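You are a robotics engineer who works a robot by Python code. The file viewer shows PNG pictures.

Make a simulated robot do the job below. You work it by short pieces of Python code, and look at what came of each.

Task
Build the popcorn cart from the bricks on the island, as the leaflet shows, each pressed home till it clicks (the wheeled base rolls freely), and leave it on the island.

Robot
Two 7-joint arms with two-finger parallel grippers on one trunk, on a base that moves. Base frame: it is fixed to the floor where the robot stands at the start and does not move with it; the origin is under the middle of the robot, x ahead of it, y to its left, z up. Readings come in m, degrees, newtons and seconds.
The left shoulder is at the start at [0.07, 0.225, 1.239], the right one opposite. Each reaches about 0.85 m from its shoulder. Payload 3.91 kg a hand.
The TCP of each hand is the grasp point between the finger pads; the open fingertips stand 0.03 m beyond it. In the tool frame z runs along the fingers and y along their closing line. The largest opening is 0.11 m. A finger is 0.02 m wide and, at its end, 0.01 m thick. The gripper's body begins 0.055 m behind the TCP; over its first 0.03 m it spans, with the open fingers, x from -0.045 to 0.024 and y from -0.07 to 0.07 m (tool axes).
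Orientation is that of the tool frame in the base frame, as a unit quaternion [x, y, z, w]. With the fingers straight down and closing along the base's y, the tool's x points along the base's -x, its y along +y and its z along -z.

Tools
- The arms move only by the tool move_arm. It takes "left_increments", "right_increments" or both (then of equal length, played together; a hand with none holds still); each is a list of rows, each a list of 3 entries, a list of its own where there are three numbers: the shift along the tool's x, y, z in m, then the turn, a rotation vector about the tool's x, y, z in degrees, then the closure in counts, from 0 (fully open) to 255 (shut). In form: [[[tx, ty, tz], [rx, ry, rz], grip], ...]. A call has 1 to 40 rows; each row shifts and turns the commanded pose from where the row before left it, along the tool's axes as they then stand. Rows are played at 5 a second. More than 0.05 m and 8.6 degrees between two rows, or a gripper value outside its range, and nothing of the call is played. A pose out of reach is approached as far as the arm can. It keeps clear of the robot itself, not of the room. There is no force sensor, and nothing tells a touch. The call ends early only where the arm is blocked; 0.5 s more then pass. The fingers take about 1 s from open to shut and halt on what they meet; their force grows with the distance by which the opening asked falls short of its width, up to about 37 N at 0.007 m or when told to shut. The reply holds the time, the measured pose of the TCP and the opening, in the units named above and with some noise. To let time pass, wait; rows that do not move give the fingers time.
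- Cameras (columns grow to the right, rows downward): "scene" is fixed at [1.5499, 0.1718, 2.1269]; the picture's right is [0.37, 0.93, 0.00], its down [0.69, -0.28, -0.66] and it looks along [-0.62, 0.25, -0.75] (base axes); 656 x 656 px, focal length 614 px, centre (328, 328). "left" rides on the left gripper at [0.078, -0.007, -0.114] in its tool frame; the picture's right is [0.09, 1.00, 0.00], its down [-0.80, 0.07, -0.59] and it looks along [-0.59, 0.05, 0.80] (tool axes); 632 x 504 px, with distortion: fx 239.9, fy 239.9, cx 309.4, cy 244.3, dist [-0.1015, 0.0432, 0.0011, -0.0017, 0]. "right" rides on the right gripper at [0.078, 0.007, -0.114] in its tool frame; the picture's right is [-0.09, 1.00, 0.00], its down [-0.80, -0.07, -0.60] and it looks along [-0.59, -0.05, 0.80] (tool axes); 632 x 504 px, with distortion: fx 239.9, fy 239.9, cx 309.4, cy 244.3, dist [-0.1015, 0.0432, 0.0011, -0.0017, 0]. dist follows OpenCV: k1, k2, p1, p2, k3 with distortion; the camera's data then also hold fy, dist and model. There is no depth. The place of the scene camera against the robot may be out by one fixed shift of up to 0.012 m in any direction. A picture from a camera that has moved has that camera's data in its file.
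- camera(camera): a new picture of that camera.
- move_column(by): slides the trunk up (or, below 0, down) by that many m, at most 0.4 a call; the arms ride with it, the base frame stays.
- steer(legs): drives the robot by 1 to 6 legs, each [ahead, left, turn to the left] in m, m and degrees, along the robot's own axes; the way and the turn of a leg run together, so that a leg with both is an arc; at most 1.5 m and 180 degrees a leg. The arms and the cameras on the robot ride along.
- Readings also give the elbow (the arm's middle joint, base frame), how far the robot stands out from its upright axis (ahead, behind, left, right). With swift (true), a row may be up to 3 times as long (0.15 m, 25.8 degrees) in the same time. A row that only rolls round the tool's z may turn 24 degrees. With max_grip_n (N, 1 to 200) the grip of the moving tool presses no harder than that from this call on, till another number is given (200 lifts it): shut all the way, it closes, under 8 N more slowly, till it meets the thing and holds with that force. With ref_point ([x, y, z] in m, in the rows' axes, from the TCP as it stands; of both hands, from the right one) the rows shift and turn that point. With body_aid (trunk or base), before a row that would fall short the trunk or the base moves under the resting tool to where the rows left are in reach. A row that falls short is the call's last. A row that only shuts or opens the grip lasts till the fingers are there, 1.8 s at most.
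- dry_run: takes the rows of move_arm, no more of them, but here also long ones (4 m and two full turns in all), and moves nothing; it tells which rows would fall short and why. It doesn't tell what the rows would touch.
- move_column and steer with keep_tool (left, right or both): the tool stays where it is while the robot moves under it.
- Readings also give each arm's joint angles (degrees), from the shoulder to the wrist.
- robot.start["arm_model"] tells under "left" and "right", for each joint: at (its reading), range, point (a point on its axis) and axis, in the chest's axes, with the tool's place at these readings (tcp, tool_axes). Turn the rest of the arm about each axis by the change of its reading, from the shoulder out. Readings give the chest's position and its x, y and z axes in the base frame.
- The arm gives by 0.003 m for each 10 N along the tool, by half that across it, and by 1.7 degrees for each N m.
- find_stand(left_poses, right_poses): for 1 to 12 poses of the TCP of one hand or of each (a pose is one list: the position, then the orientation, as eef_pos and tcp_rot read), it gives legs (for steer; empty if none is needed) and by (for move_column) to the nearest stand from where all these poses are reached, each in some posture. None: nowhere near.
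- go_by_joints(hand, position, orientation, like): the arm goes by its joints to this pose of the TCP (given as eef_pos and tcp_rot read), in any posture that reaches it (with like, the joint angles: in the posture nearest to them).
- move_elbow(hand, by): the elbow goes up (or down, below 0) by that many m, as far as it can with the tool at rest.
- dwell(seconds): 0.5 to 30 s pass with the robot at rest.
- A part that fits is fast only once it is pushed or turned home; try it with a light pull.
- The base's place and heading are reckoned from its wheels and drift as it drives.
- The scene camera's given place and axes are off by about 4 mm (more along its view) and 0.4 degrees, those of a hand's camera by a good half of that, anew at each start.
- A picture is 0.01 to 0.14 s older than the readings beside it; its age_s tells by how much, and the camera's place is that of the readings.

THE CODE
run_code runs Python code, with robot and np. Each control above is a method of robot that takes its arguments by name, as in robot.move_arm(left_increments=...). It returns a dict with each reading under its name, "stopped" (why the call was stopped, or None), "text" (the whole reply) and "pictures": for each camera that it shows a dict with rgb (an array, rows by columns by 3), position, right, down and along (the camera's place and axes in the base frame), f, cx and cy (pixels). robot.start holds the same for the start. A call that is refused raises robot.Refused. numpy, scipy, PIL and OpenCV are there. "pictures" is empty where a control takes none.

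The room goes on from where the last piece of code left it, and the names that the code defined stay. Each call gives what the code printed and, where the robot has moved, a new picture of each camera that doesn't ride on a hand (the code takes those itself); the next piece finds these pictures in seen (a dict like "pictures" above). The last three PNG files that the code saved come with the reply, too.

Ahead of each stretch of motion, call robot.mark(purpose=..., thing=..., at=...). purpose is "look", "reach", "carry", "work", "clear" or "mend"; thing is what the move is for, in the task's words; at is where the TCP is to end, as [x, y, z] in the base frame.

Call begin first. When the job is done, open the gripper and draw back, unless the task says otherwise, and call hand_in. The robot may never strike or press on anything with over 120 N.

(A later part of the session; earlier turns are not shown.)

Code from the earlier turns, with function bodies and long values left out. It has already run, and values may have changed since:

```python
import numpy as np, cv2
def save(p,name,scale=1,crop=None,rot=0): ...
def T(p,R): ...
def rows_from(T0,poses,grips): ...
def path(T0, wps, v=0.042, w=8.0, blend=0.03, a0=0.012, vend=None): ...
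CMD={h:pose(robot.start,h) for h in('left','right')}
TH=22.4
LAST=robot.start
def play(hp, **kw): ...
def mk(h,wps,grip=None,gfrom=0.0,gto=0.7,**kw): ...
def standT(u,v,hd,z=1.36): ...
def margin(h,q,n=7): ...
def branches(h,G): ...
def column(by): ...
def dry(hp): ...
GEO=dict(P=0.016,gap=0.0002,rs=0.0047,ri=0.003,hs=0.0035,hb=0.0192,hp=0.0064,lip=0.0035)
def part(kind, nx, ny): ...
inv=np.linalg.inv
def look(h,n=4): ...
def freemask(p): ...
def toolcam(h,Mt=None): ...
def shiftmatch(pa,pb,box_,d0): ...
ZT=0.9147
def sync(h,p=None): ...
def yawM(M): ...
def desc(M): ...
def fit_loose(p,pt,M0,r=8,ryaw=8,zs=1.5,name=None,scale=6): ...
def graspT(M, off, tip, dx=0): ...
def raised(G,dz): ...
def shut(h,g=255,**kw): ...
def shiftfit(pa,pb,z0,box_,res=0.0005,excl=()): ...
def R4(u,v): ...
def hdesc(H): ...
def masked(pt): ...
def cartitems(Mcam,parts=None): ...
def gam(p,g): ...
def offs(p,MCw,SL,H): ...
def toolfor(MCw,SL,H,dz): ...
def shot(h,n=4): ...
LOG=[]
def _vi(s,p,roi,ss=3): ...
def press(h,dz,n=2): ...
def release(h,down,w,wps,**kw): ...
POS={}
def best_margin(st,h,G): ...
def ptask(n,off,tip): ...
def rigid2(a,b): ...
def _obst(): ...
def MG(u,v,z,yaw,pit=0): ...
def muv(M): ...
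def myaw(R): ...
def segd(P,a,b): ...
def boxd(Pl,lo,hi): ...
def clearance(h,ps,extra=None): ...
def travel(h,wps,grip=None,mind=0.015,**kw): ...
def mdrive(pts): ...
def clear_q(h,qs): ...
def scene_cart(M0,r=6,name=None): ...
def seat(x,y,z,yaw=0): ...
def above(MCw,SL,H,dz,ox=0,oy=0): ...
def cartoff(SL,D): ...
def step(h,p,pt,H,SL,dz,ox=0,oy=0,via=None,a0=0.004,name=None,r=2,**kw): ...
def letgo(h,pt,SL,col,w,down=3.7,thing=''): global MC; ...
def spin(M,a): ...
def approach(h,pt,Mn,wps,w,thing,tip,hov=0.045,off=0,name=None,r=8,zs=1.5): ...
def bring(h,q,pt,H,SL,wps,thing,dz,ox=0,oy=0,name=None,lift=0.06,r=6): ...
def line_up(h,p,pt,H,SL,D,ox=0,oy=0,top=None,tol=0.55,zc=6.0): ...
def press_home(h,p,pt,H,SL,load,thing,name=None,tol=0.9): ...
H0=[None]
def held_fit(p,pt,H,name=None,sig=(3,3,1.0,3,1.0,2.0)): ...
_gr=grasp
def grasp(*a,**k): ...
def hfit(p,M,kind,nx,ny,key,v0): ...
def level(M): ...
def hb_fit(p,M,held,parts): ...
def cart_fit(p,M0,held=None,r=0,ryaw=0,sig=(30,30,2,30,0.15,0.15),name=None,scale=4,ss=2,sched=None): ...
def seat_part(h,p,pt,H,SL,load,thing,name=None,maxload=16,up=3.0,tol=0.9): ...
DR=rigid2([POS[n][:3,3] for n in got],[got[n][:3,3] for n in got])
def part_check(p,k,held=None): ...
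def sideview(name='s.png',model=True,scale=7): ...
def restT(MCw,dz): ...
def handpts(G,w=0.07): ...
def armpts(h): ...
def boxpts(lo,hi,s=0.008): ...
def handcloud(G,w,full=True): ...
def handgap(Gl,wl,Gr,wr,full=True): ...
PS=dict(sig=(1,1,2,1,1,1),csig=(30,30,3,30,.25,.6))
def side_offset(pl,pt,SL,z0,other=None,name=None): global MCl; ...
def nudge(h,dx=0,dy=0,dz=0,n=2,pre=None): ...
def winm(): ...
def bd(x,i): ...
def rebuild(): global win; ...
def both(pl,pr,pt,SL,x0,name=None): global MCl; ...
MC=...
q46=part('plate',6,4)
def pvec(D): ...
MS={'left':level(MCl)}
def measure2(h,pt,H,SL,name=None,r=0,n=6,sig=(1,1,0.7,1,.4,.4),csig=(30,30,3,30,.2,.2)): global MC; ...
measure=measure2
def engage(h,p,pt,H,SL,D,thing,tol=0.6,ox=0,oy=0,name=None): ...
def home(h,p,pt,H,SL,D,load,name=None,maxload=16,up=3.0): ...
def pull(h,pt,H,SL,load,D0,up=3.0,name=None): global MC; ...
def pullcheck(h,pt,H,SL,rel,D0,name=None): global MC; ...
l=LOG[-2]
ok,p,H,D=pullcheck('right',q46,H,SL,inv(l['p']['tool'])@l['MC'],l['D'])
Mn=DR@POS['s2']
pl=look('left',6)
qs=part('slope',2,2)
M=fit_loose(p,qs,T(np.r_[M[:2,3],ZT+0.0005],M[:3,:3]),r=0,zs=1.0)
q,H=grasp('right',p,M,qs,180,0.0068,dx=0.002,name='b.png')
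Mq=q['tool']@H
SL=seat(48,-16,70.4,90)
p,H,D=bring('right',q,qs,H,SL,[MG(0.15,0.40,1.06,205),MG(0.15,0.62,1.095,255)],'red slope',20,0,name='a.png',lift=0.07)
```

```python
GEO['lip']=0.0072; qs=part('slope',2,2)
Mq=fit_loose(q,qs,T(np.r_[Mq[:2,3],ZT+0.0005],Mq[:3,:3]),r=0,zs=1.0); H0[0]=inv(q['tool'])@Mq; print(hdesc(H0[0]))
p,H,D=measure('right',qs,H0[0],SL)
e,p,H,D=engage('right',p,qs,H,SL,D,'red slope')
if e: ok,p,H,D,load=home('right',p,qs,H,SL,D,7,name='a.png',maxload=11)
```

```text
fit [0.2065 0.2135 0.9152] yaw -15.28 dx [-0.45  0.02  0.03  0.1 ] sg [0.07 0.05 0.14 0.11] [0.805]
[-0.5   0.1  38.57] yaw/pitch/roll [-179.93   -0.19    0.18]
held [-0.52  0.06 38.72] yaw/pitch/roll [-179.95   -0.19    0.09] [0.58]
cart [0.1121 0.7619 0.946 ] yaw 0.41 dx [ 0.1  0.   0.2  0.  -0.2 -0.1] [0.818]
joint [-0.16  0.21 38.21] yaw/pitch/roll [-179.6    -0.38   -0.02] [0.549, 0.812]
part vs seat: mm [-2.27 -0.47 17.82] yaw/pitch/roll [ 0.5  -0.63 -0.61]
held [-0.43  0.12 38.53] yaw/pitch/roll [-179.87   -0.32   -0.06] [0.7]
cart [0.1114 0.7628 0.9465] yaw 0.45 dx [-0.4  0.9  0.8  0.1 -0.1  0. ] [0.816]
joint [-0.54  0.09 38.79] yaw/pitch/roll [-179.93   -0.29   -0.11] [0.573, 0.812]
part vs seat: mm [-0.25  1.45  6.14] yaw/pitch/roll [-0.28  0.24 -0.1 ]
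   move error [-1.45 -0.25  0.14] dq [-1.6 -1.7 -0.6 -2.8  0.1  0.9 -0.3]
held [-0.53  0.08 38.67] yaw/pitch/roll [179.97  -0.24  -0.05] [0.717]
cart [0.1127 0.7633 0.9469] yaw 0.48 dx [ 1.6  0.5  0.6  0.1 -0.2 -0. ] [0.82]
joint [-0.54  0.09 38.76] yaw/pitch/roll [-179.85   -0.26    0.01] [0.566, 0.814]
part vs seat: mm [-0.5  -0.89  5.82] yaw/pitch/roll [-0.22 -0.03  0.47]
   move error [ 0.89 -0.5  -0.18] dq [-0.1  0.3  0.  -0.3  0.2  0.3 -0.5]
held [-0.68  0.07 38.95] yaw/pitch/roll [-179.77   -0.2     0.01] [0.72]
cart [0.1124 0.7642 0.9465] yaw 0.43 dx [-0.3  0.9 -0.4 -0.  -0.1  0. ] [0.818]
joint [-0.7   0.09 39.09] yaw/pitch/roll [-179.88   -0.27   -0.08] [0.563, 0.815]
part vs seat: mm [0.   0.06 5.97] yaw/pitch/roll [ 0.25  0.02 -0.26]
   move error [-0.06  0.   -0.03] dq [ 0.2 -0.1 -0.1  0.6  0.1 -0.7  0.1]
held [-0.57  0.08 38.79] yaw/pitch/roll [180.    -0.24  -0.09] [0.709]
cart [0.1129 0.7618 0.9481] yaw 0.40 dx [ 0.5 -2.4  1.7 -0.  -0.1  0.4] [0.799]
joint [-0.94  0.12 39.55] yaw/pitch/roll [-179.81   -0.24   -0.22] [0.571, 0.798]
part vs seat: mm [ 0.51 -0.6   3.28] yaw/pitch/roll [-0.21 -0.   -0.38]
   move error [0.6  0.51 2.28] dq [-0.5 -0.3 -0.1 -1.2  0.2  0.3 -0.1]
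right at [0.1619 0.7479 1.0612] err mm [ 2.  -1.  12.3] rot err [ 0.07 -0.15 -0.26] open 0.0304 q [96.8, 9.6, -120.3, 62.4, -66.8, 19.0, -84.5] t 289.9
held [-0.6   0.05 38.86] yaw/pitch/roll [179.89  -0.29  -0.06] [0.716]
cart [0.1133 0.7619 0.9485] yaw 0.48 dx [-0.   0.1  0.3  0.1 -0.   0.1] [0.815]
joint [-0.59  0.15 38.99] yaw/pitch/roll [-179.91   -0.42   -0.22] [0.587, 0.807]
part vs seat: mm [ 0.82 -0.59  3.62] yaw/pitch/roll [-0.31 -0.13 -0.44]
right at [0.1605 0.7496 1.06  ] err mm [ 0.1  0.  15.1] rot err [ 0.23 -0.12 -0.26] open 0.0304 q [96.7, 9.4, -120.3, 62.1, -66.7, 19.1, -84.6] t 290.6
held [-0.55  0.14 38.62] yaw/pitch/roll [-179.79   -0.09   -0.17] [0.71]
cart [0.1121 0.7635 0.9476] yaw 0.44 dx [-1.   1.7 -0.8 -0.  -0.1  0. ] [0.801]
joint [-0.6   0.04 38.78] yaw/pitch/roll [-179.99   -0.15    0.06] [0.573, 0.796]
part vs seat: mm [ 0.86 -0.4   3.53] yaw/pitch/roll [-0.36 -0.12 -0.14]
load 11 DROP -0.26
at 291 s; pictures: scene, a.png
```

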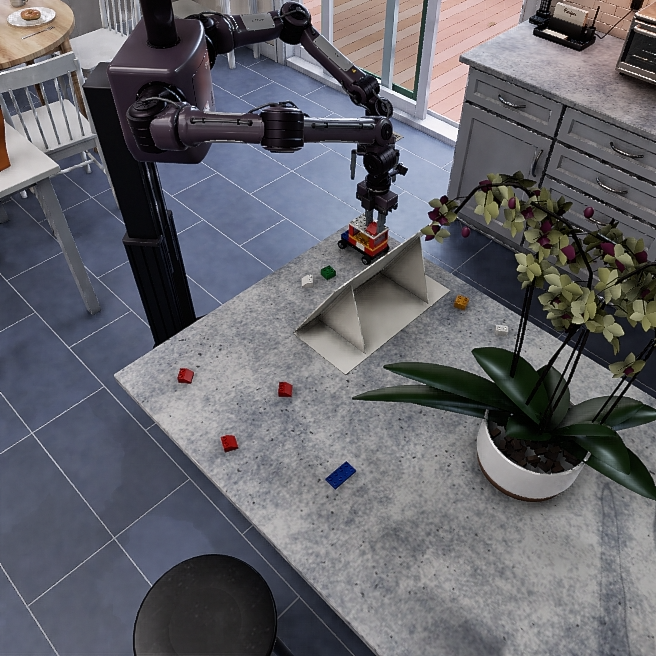

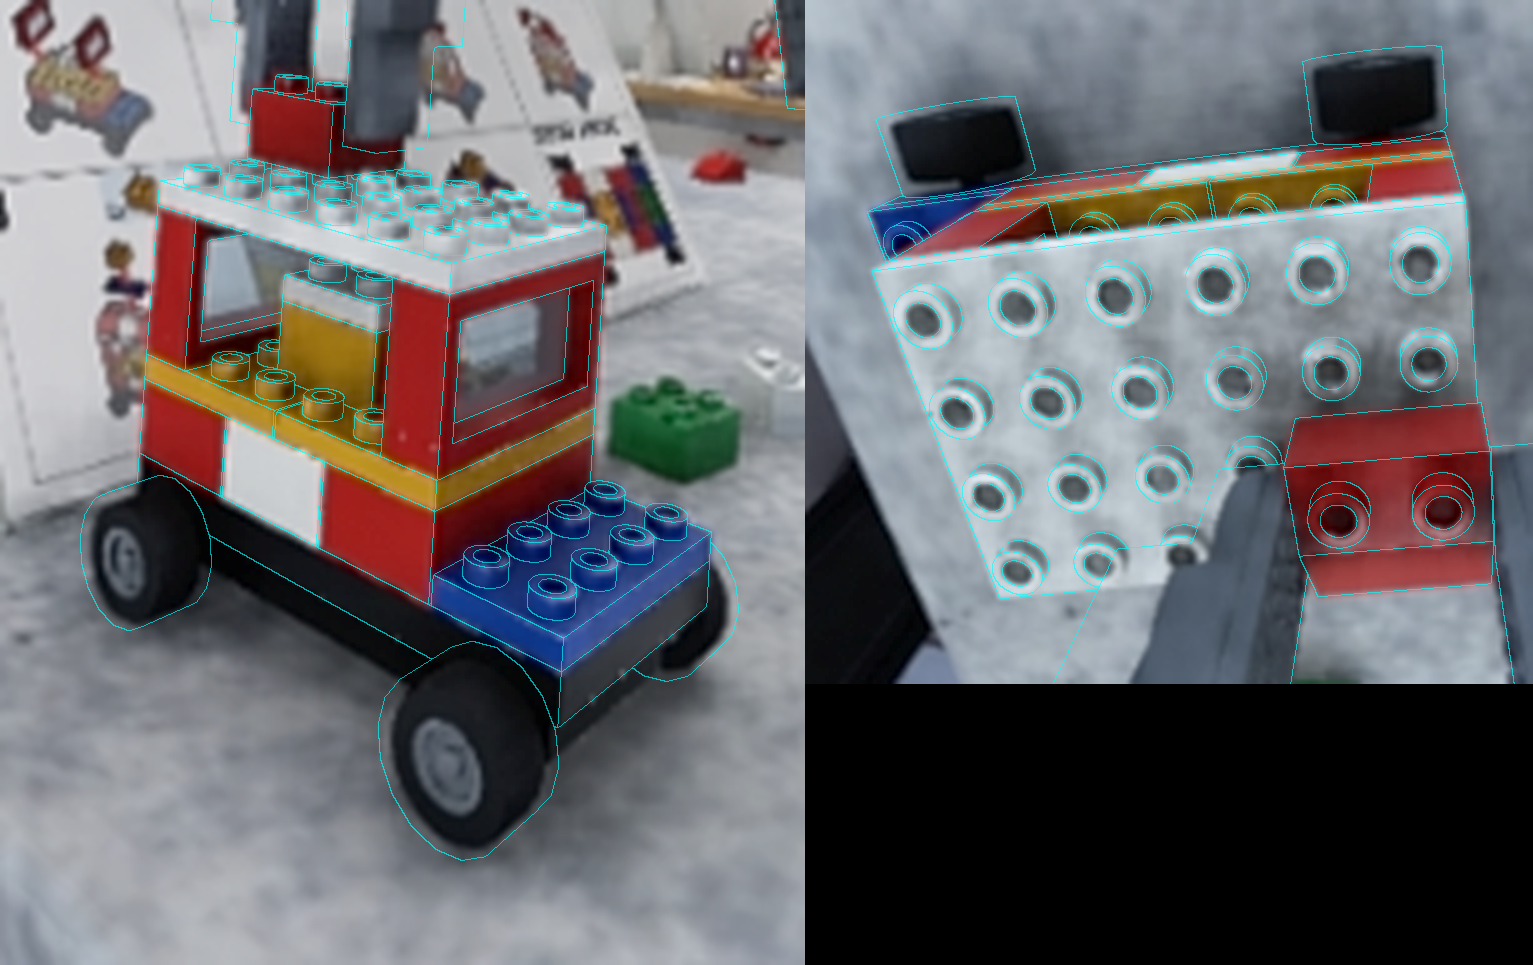

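```python
import inspect
print(PS)
robot.mark(purpose='mend',thing='red slope',at=raised(CMD['right'],0.017)[:3,3].tolist())
nudge('right',dx=-0.45,dy=-0.9,n=1,pre=17.5)
p,H,D=measure('right',qs,H,SL,r=2,name='a.png',**PS)
print(cartoff(SL,D))
```

```text
{'sig': (1, 1, 2, 1, 1, 1), 'csig': (30, 30, 3, 30, 0.25, 0.6)}
held [-0.96  0.02 39.14] yaw/pitch/roll [-179.88    0.12    0.14] [0.643]
cart [0.1134 0.7645 0.9473] yaw 0.37 dx [ 1.6  1.1 -0.1 -0.1 -0.1 -0.1] [0.823]
joint [-0.53  0.06 38.5 ] yaw/pitch/roll [-179.8    -0.12    0.06] [0.554, 0.815]
part vs seat: mm [-1.18  0.51  7.97] yaw/pitch/roll [-0.1  -0.12  0.13]
[-0.5147 -1.1771  7.974 ]
at 292 s; pictures: scene, a.png
```

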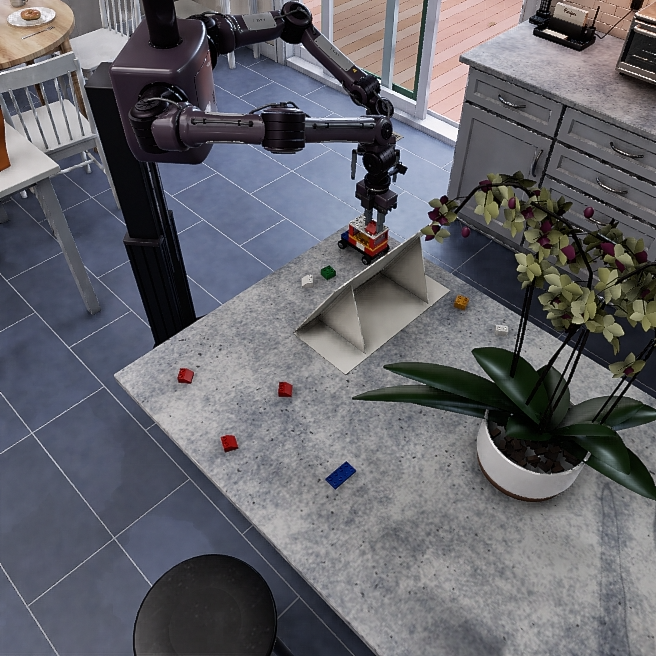

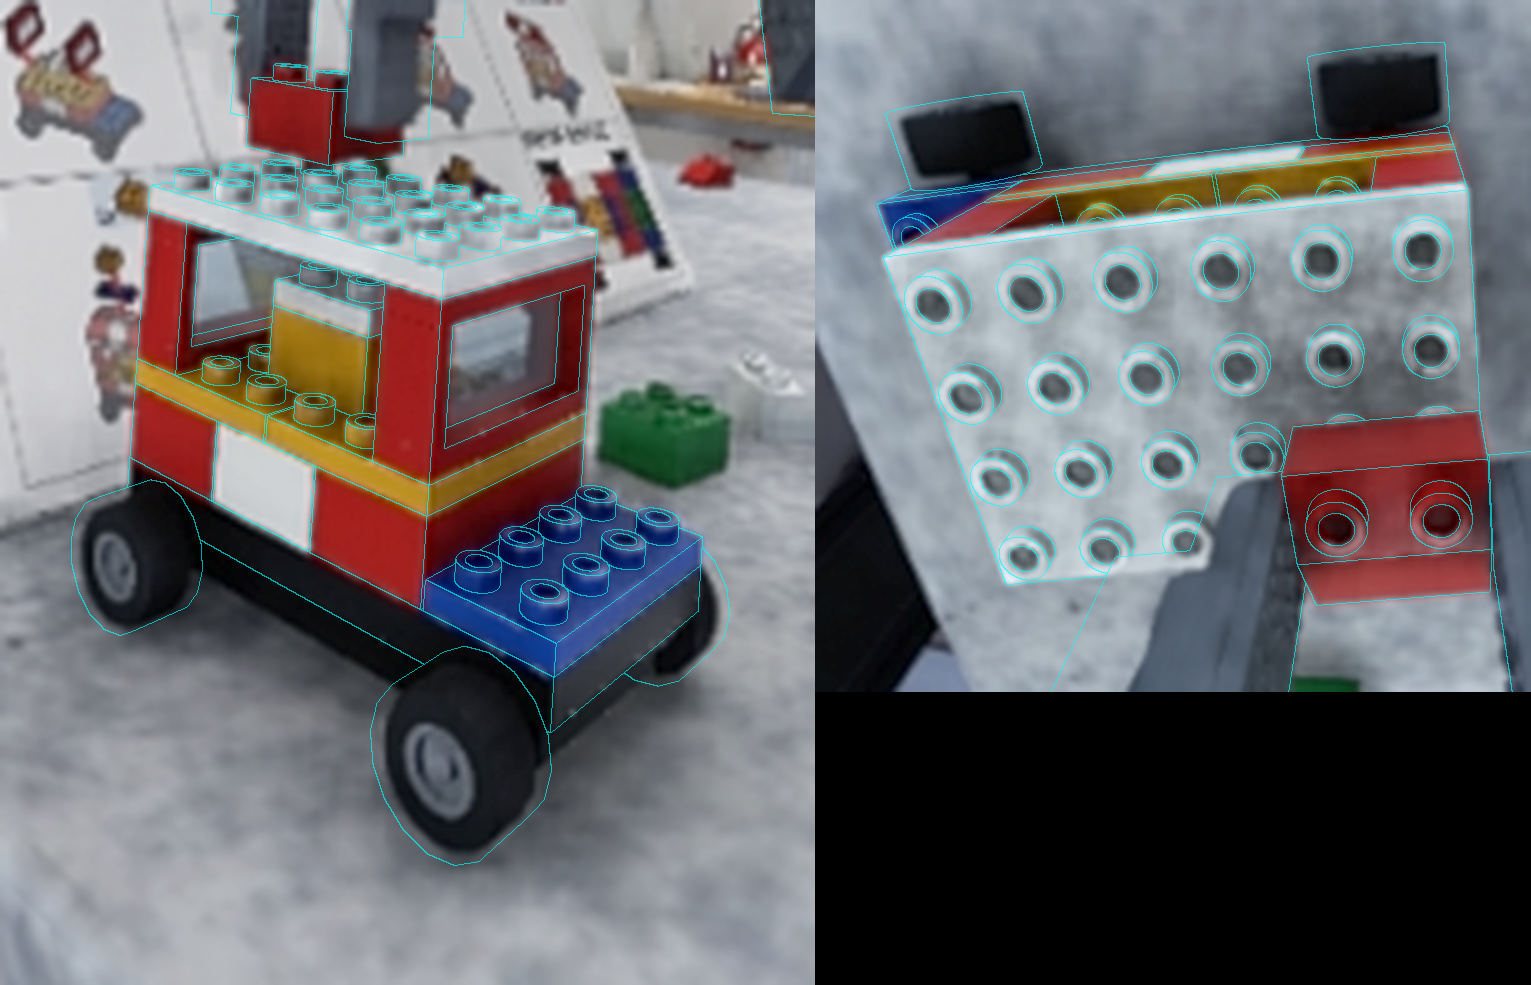

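```python
robot.mark(purpose='carry',thing='red slope',at=above(MC,SL,H,0)[:3,3].tolist())
nudge('right',dx=0.5,dy=1.1,dz=-2.7,n=2)
p,H,D=measure('right',qs,H,SL,r=2,name='a.png',**PS)
print(cartoff(SL,D))
```

```text
held [-0.6   0.07 38.71] yaw/pitch/roll [-179.93   -0.09   -0.04] [0.707]
cart [0.1146 0.7628 0.9471] yaw 0.43 dx [ 1.6 -1.7 -0.   0.1 -0.1 -0.1] [0.815]
joint [-0.57  0.17 38.66] yaw/pitch/roll [-179.81   -0.07   -0.26] [0.576, 0.81]
part vs seat: mm [-0.01  0.32  4.33] yaw/pitch/roll [-0.15  0.02 -0.05]
[-0.3165 -0.015   4.3271]
at 293 s; pictures: scene, a.png
```

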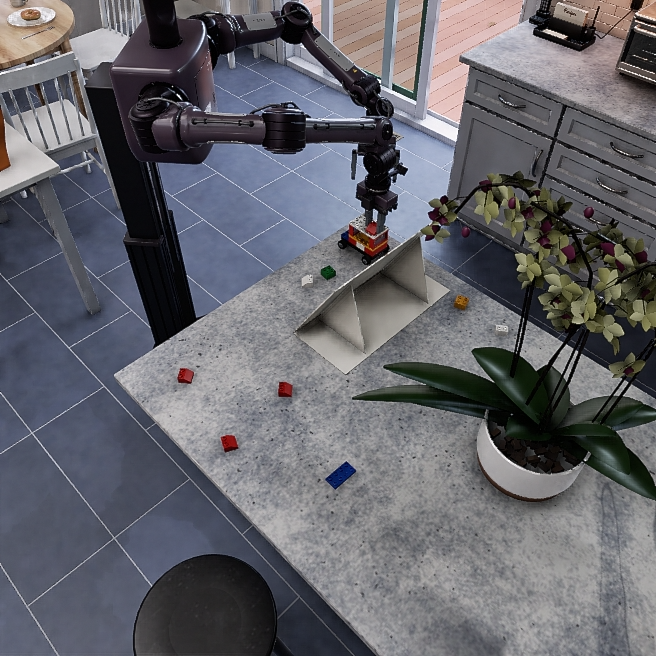

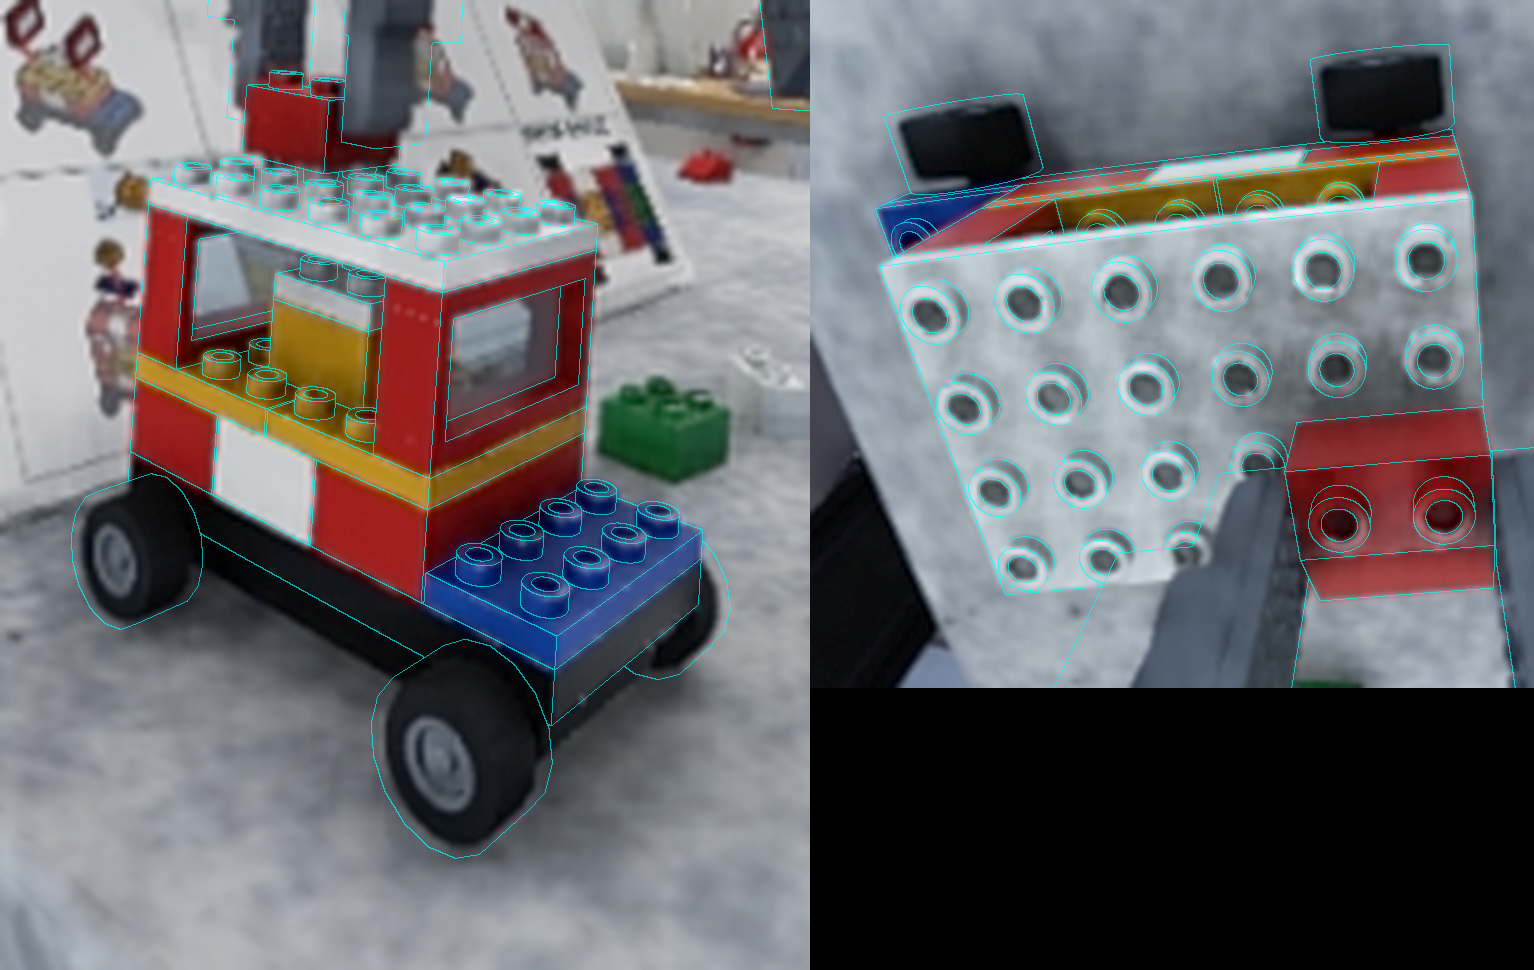

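```python
robot.mark(purpose='work',thing='red slope',at=above(MC,SL,H,0)[:3,3].tolist())
nudge('right',dx=0.2,dy=0.0,dz=-3.3,n=3)
p,H,D=measure('right',qs,H,SL,r=2,name='a.png',**PS)
print(cartoff(SL,D))
```

```text
held [-0.63  0.06 38.7 ] yaw/pitch/roll [-179.89   -0.03    0.02] [0.711]
cart [0.1138 0.7627 0.9477] yaw 0.39 dx [-0.6 -0.1  0.8 -0.  -0.1 -0. ] [0.819]
joint [-0.85  0.25 39.15] yaw/pitch/roll [-179.64    0.     -0.45] [0.587, 0.814]
part vs seat: mm [-0.41 -0.13  2.74] yaw/pitch/roll [ 0.02  0.06 -0.45]
[ 0.1279 -0.4143  2.7361]
at 294 s; pictures: scene, a.png
```

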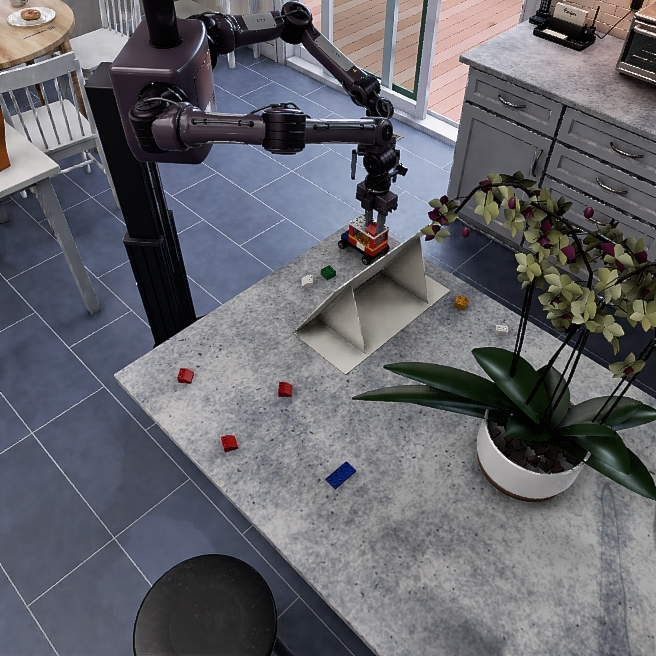

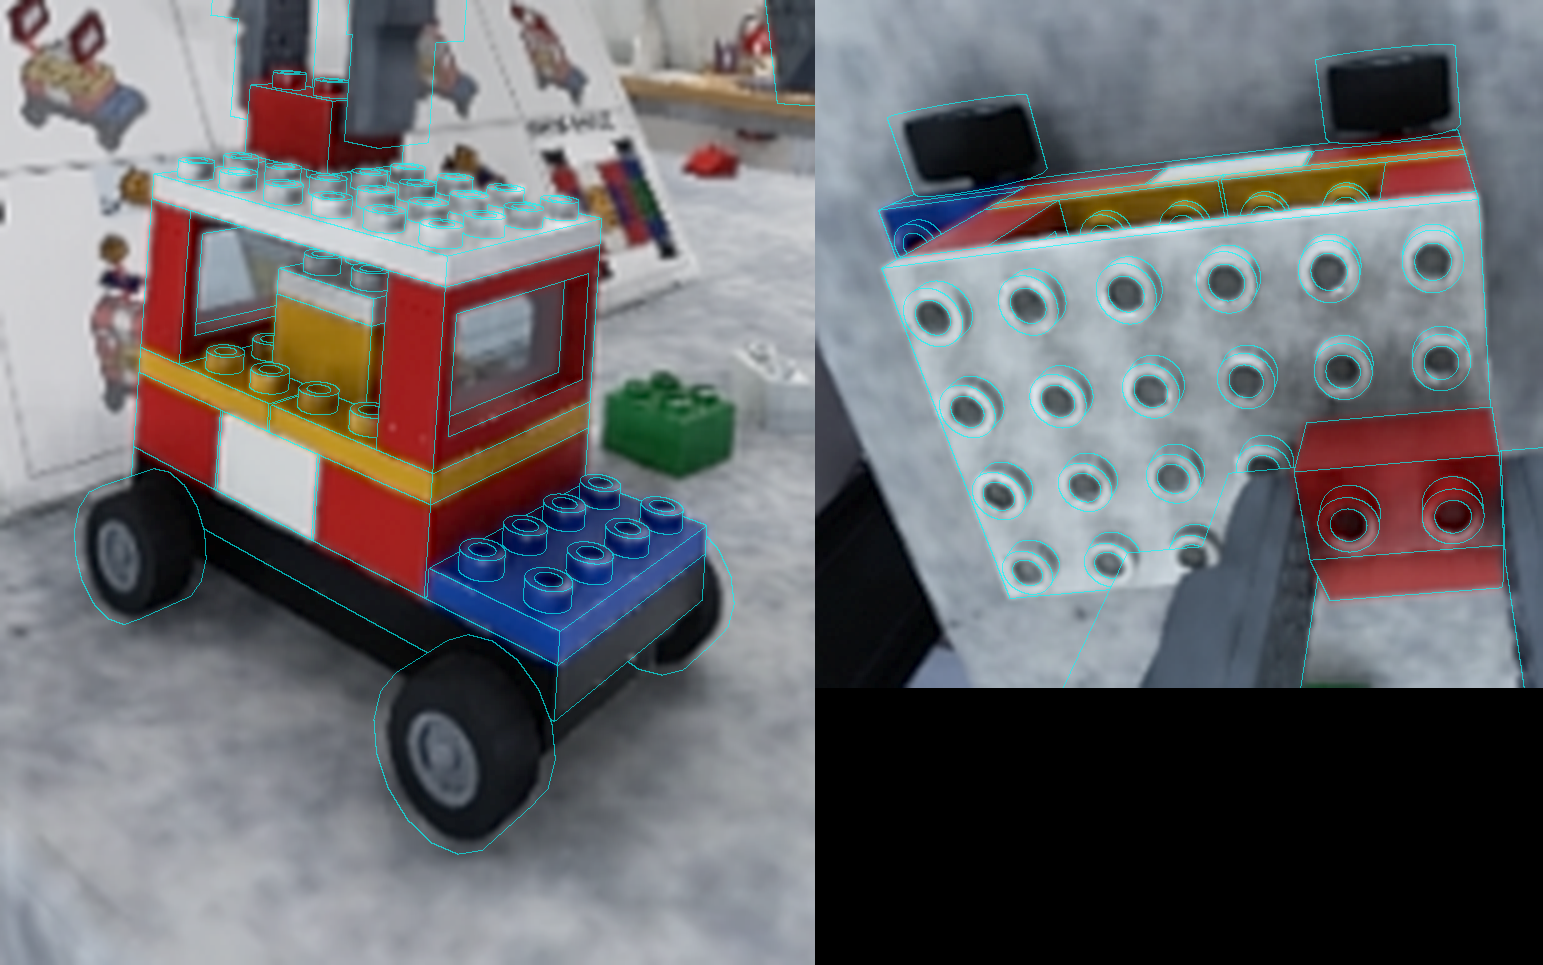

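```python
ok,p,H,D,load=home('right',p,qs,H,SL,D,7,name='a.png',maxload=11)
print(ok,load,cartoff(SL,D))
```

```text
right at [0.1618 0.7479 1.0556] err mm [ 1.7 -1.2  7.2] rot err [ 0.29 -0.02 -0.36] open 0.0304 q [96.5, 10.2, -120.1, 63.1, -66.3, 18.2, -84.3] t 294.7
held [-0.59 -0.01 38.61] yaw/pitch/roll [-179.97   -0.03    0.18] [0.678]
cart [0.1137 0.763  0.9467] yaw 0.29 dx [ 0.2  0.4 -0.8 -0.  -0.2  0.2] [0.825]
joint [-0.5   0.28 38.6 ] yaw/pitch/roll [-179.73   -0.16   -0.43] [0.584, 0.82]
part vs seat: mm [-0.02 -0.15  0.03] yaw/pitch/roll [-0.11 -0.23 -0.68]
load 7 DROP 2.71
right at [0.1608 0.7497 1.0587] err mm [ 0.1 -0.   0.3] rot err [-0.06  0.07 -0.1 ] open 0.0304 q [97.0, 10.4, -119.8, 64.1, -66.8, 18.2, -83.9] t 295.8
held [-0.47  0.18 38.49] yaw/pitch/roll [-179.76   -0.17   -0.24] [0.679]
cart [0.1125 0.7638 0.9496] yaw 0.43 dx [ 0.2 -0.2 -0.3 -0.1 -0.6  0.2] [0.831]
joint [-0.7   0.15 38.95] yaw/pitch/roll [-179.66   -0.19   -0.23] [0.571, 0.822]
part vs seat: mm [-0.18 -0.04 -0.17] yaw/pitch/roll [ 0.03 -0.47 -0.34]
HOLDS
True 7 [ 0.0402 -0.1815 -0.1668]
at 296 s; pictures: scene, a.png
```

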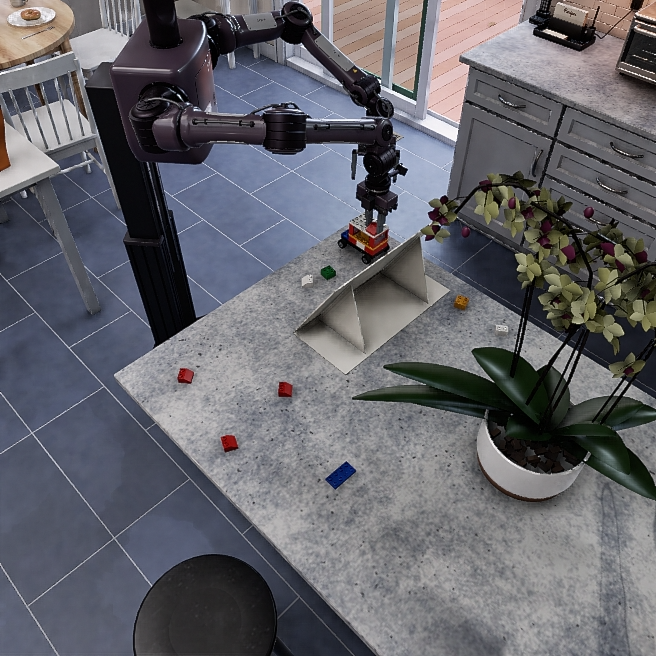

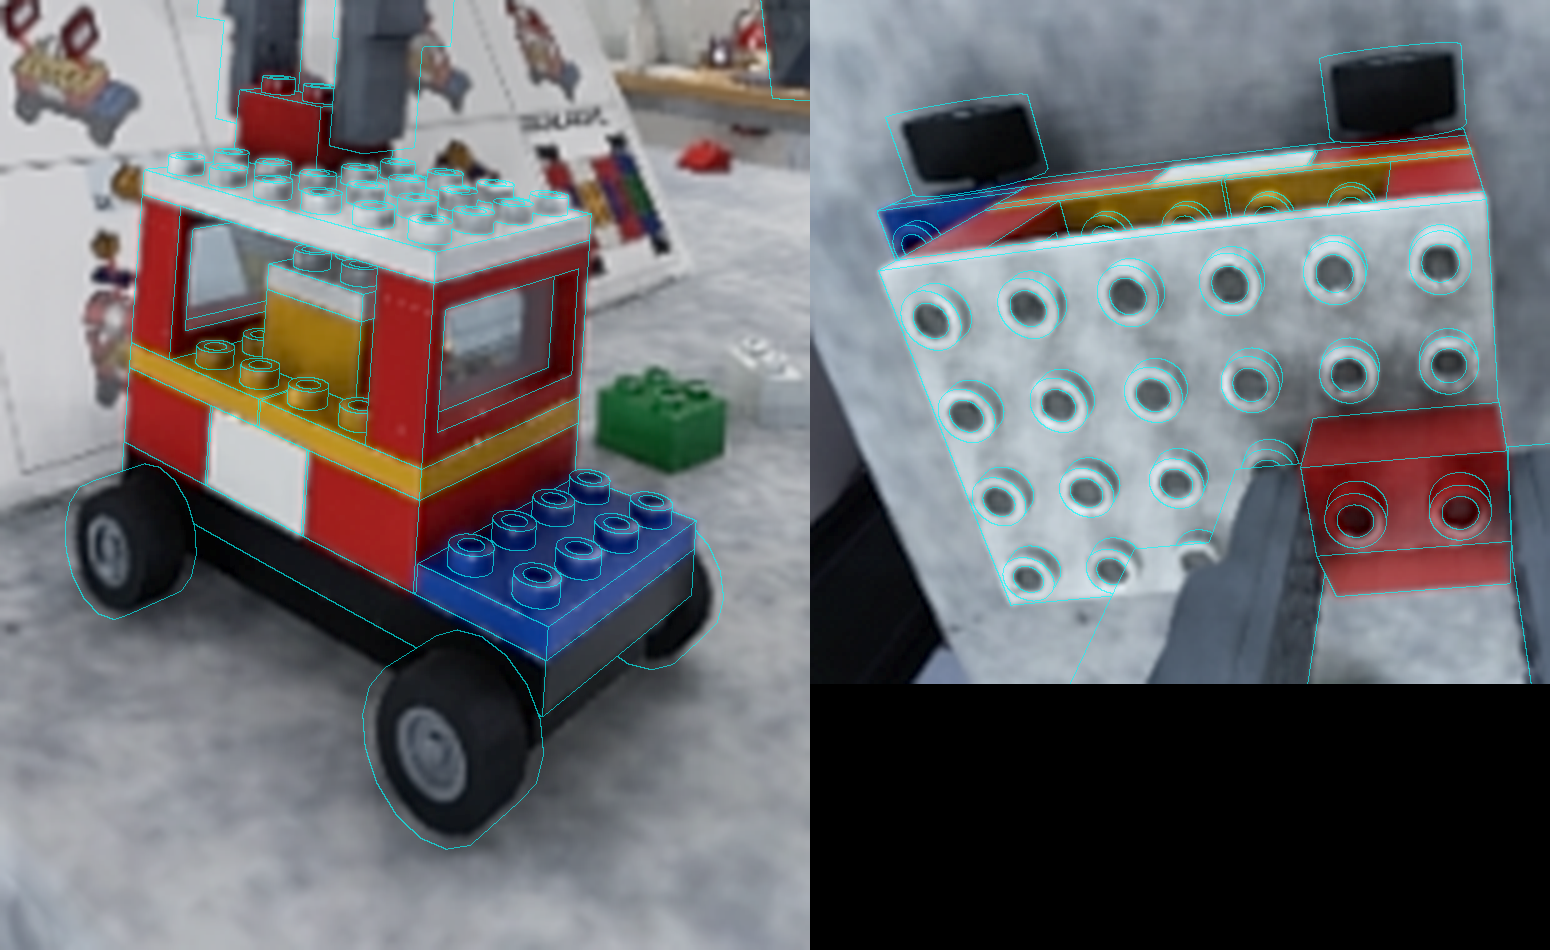

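```python
p=letgo('right',qs,SL,'red',0.050,down=3.2,thing='red slope')
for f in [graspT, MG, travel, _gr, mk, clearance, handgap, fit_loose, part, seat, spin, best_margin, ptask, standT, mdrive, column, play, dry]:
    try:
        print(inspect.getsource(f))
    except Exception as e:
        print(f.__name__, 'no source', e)
```

```text
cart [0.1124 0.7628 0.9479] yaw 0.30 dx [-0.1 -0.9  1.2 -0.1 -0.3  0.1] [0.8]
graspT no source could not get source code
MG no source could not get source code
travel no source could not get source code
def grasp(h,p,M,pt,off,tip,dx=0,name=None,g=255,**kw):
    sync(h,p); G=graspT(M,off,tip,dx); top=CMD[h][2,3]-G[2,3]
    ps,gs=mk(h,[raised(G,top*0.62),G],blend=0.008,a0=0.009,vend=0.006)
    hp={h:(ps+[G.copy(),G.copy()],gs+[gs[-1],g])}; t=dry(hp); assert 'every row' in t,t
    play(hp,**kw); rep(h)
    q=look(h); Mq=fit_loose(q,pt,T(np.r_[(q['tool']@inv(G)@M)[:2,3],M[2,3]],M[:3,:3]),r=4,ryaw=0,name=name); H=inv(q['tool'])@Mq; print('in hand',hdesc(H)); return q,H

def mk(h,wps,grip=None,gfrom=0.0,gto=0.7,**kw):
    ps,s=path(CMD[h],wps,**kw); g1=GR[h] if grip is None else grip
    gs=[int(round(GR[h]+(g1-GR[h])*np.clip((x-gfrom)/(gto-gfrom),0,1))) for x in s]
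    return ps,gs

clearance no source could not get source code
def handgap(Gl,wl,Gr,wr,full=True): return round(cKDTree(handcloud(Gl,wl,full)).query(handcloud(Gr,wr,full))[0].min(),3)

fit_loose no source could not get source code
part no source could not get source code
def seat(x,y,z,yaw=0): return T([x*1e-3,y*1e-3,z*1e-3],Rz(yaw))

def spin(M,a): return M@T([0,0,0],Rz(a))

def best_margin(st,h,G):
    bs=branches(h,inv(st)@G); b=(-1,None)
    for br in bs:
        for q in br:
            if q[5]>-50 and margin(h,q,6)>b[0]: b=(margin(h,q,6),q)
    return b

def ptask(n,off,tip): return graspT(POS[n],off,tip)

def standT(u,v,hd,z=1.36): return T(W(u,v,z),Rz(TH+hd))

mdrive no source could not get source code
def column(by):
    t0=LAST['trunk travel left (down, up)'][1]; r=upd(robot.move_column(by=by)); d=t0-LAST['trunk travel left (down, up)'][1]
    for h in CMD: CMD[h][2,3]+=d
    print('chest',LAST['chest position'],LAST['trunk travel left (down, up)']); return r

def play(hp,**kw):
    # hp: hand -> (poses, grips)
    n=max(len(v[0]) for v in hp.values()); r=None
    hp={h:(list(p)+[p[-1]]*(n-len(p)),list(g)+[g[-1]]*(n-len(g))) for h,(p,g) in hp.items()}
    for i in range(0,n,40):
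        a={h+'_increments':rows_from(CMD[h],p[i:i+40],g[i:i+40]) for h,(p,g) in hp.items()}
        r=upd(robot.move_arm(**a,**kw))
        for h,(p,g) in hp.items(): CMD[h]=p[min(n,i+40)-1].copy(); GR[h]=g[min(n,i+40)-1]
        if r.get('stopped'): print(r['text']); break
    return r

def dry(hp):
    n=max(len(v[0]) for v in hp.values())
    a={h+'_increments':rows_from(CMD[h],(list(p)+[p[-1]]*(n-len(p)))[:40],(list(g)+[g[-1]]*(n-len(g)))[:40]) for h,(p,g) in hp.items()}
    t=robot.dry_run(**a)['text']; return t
at 297 s; pictures: scene
```

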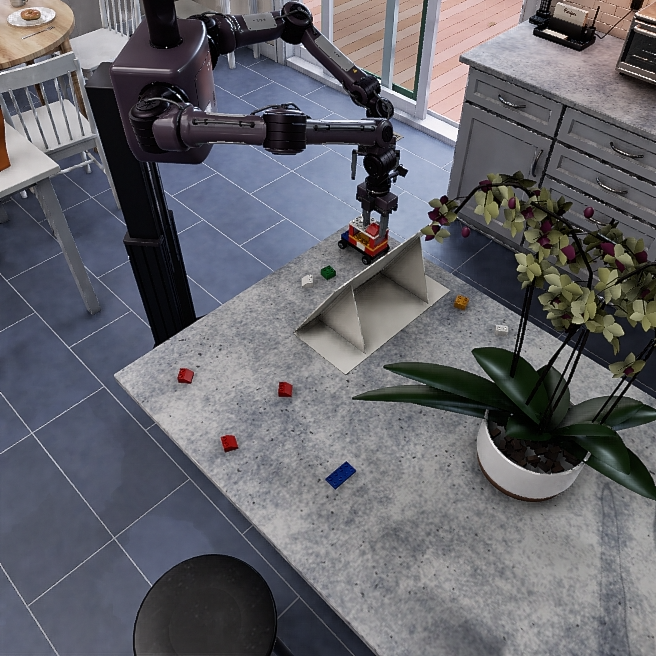

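```python
import dis
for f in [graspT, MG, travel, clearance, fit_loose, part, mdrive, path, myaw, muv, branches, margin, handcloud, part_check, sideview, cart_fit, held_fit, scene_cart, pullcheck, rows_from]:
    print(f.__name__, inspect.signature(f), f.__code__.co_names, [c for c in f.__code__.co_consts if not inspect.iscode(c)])
np.set_printoptions(precision=4,suppress=True)
print('H of s2',H0[0])
print('SL',SL)
Mn=DR@POS['s1']; print(Mn)
for off in (0,180):
    G=graspT(Mn,off,0.0068,0.002); print(off,muv(G),myaw(G)); print(inv(G)@Mn)
print(muv(CMD['right']),myaw(CMD['right']))
print(LAST['right_joint angles'])
print(qs.keys() if isinstance(qs,dict) else type(qs))
```

```text
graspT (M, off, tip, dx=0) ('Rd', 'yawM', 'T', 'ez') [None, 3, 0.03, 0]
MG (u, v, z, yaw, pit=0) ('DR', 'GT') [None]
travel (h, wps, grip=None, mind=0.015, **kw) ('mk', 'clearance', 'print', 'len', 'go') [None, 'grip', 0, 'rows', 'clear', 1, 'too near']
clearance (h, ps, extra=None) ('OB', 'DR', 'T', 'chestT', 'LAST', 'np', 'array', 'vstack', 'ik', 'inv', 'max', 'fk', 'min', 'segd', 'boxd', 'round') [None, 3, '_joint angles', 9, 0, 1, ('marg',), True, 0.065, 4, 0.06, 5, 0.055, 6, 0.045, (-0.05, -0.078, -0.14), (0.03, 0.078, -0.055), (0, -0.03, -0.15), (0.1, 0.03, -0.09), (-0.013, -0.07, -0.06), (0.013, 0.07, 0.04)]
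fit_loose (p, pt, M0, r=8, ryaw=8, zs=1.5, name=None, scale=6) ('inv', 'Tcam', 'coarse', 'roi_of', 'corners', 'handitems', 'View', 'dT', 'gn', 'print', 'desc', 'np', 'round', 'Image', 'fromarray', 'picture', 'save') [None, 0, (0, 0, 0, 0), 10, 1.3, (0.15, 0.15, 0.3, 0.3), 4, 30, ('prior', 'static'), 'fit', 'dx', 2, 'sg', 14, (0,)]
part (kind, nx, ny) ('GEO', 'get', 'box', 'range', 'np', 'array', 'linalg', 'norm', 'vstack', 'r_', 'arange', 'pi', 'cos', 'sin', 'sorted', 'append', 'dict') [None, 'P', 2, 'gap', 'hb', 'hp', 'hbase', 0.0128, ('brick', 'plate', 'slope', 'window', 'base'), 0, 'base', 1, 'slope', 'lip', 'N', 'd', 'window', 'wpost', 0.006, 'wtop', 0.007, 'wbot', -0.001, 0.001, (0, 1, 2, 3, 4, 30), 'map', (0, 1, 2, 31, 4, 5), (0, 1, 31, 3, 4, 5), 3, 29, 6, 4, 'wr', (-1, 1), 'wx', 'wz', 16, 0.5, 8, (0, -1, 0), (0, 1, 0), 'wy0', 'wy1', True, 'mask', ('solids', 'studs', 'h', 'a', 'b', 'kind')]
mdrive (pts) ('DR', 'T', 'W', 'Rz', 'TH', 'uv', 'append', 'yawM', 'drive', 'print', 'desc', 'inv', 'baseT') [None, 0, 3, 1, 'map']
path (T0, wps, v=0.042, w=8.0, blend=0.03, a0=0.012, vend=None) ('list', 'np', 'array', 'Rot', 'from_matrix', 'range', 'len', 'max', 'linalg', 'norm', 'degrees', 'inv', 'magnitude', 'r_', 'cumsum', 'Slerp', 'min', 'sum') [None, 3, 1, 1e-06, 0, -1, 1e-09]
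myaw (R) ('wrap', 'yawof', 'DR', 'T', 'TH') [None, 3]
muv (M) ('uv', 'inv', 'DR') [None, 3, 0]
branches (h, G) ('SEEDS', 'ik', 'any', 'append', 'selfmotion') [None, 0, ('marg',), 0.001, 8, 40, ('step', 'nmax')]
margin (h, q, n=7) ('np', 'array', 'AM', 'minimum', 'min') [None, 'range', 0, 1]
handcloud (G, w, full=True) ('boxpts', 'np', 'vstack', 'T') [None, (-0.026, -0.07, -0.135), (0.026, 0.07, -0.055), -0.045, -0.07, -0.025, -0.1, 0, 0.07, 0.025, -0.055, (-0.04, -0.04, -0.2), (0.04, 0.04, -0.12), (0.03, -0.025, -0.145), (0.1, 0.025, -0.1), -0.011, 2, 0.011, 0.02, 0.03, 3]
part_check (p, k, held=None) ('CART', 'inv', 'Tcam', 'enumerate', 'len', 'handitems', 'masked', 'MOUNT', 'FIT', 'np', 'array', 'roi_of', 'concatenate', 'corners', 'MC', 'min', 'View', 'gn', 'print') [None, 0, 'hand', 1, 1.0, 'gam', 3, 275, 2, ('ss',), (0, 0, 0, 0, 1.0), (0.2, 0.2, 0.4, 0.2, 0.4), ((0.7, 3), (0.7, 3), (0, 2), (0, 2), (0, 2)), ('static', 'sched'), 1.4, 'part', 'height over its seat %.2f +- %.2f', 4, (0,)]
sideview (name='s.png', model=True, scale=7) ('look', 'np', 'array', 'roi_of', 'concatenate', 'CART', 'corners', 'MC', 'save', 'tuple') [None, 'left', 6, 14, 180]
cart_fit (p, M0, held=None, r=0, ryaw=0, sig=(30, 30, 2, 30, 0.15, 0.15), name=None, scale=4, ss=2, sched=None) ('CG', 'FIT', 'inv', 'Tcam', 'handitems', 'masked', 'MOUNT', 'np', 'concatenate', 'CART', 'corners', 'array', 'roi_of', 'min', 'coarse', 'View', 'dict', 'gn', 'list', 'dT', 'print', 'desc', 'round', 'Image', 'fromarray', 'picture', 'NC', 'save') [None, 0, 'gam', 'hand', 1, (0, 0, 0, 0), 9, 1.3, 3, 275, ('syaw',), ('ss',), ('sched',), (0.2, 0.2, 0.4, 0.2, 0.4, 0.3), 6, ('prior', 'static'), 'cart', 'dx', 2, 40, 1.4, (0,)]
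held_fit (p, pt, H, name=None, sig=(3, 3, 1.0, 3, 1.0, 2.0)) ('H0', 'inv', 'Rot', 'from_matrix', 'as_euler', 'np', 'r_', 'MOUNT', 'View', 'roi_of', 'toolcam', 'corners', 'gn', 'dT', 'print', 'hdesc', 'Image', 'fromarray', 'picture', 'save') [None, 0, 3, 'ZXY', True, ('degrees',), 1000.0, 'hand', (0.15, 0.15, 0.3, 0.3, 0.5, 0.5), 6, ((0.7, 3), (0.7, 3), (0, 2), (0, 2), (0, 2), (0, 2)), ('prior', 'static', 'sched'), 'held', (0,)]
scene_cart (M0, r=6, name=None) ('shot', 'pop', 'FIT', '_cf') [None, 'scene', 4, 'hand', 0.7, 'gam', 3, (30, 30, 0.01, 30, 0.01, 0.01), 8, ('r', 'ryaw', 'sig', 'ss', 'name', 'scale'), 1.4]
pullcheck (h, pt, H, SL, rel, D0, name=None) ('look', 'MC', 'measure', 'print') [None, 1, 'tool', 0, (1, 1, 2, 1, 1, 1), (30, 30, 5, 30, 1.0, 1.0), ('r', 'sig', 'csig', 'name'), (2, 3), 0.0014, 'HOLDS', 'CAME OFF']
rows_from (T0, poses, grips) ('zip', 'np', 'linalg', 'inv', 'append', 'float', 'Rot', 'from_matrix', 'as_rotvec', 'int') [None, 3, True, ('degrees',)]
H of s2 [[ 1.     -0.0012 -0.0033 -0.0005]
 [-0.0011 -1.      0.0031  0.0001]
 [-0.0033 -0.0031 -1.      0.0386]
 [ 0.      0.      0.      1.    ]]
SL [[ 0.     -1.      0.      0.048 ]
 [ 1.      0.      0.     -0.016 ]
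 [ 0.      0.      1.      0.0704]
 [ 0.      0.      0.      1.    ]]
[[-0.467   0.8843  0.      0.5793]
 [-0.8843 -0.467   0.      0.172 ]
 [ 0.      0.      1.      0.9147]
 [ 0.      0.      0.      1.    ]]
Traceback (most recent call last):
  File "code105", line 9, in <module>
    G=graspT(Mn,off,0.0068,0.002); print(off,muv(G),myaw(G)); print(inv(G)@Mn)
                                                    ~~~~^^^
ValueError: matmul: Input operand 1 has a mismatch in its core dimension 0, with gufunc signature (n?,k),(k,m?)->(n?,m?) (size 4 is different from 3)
at 297 s; pictures: none, as the robot has not moved
```

```python
mp=lambda G:(np.round(muv(G),4),round(G[2,3],4),round(myaw(G[:3,:3]),1))
for off in (0,180):
    G=graspT(Mn,off,0.0068,0.002); print(off,mp(G)); print(inv(G)@Mn)
print(mp(CMD['right']),mp(CMD['left']))
print(LAST['right_joint angles'],LAST['left_joint angles'])
print({k:(v if k!='solids' else [np.round(np.array(s)*1e3,1) for s in v]) for k,v in qs.items()})
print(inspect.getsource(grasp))
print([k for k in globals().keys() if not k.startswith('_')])
```

```text
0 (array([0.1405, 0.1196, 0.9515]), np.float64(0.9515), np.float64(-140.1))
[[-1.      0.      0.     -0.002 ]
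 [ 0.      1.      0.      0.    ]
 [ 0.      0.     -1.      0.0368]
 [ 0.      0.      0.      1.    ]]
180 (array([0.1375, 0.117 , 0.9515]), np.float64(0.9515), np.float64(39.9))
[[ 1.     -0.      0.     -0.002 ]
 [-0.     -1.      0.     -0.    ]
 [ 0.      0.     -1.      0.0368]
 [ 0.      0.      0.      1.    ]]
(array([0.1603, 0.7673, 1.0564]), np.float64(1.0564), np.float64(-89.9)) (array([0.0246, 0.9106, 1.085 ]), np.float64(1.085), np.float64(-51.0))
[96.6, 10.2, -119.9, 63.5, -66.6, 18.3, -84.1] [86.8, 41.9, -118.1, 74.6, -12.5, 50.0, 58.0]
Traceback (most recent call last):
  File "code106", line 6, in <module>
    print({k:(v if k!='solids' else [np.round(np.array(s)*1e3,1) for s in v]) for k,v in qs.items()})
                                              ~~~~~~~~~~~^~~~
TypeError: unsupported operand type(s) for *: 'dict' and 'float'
at 297 s; pictures: none, as the robot has not moved
```

```python
Mn=DR@POS['s1']
wps=[raised(CMD['right'],0.045),MG(0.12,0.45,1.09,250)]
p,M=approach('right',qs,Mn,wps,0.054,'red slope',0.0068,off=0,name='a.png')
print(mp(M)[0],round(yawM(inv(DR)@M)-TH,1)); save(p,'b.png',2)
```

```text
rows 20 clear (np.float64(0.145), np.float64(0.042), np.float64(0.0), array([ 104.,  132., -121.,  104.,  -72.,  -14., -116.]))
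right at [0.1443 0.1009 0.9895] err mm [ 5.4  3.2 -0.2] rot err [0.   0.   0.35] open 0.0537 q [83.4, 123.1, -116.6, 105.6, -57.9, -4.7, -109.3] t 302.3
fit [0.1389 0.1017 0.9162] yaw -139.38 dx [-1.75 -0.79  1.49  0.86] sg [0.15 0.06 0.3  0.23] [0.559]
[0.1398 0.12   0.9162] -139.3
at 302 s; pictures: scene, a.png, b.png
```

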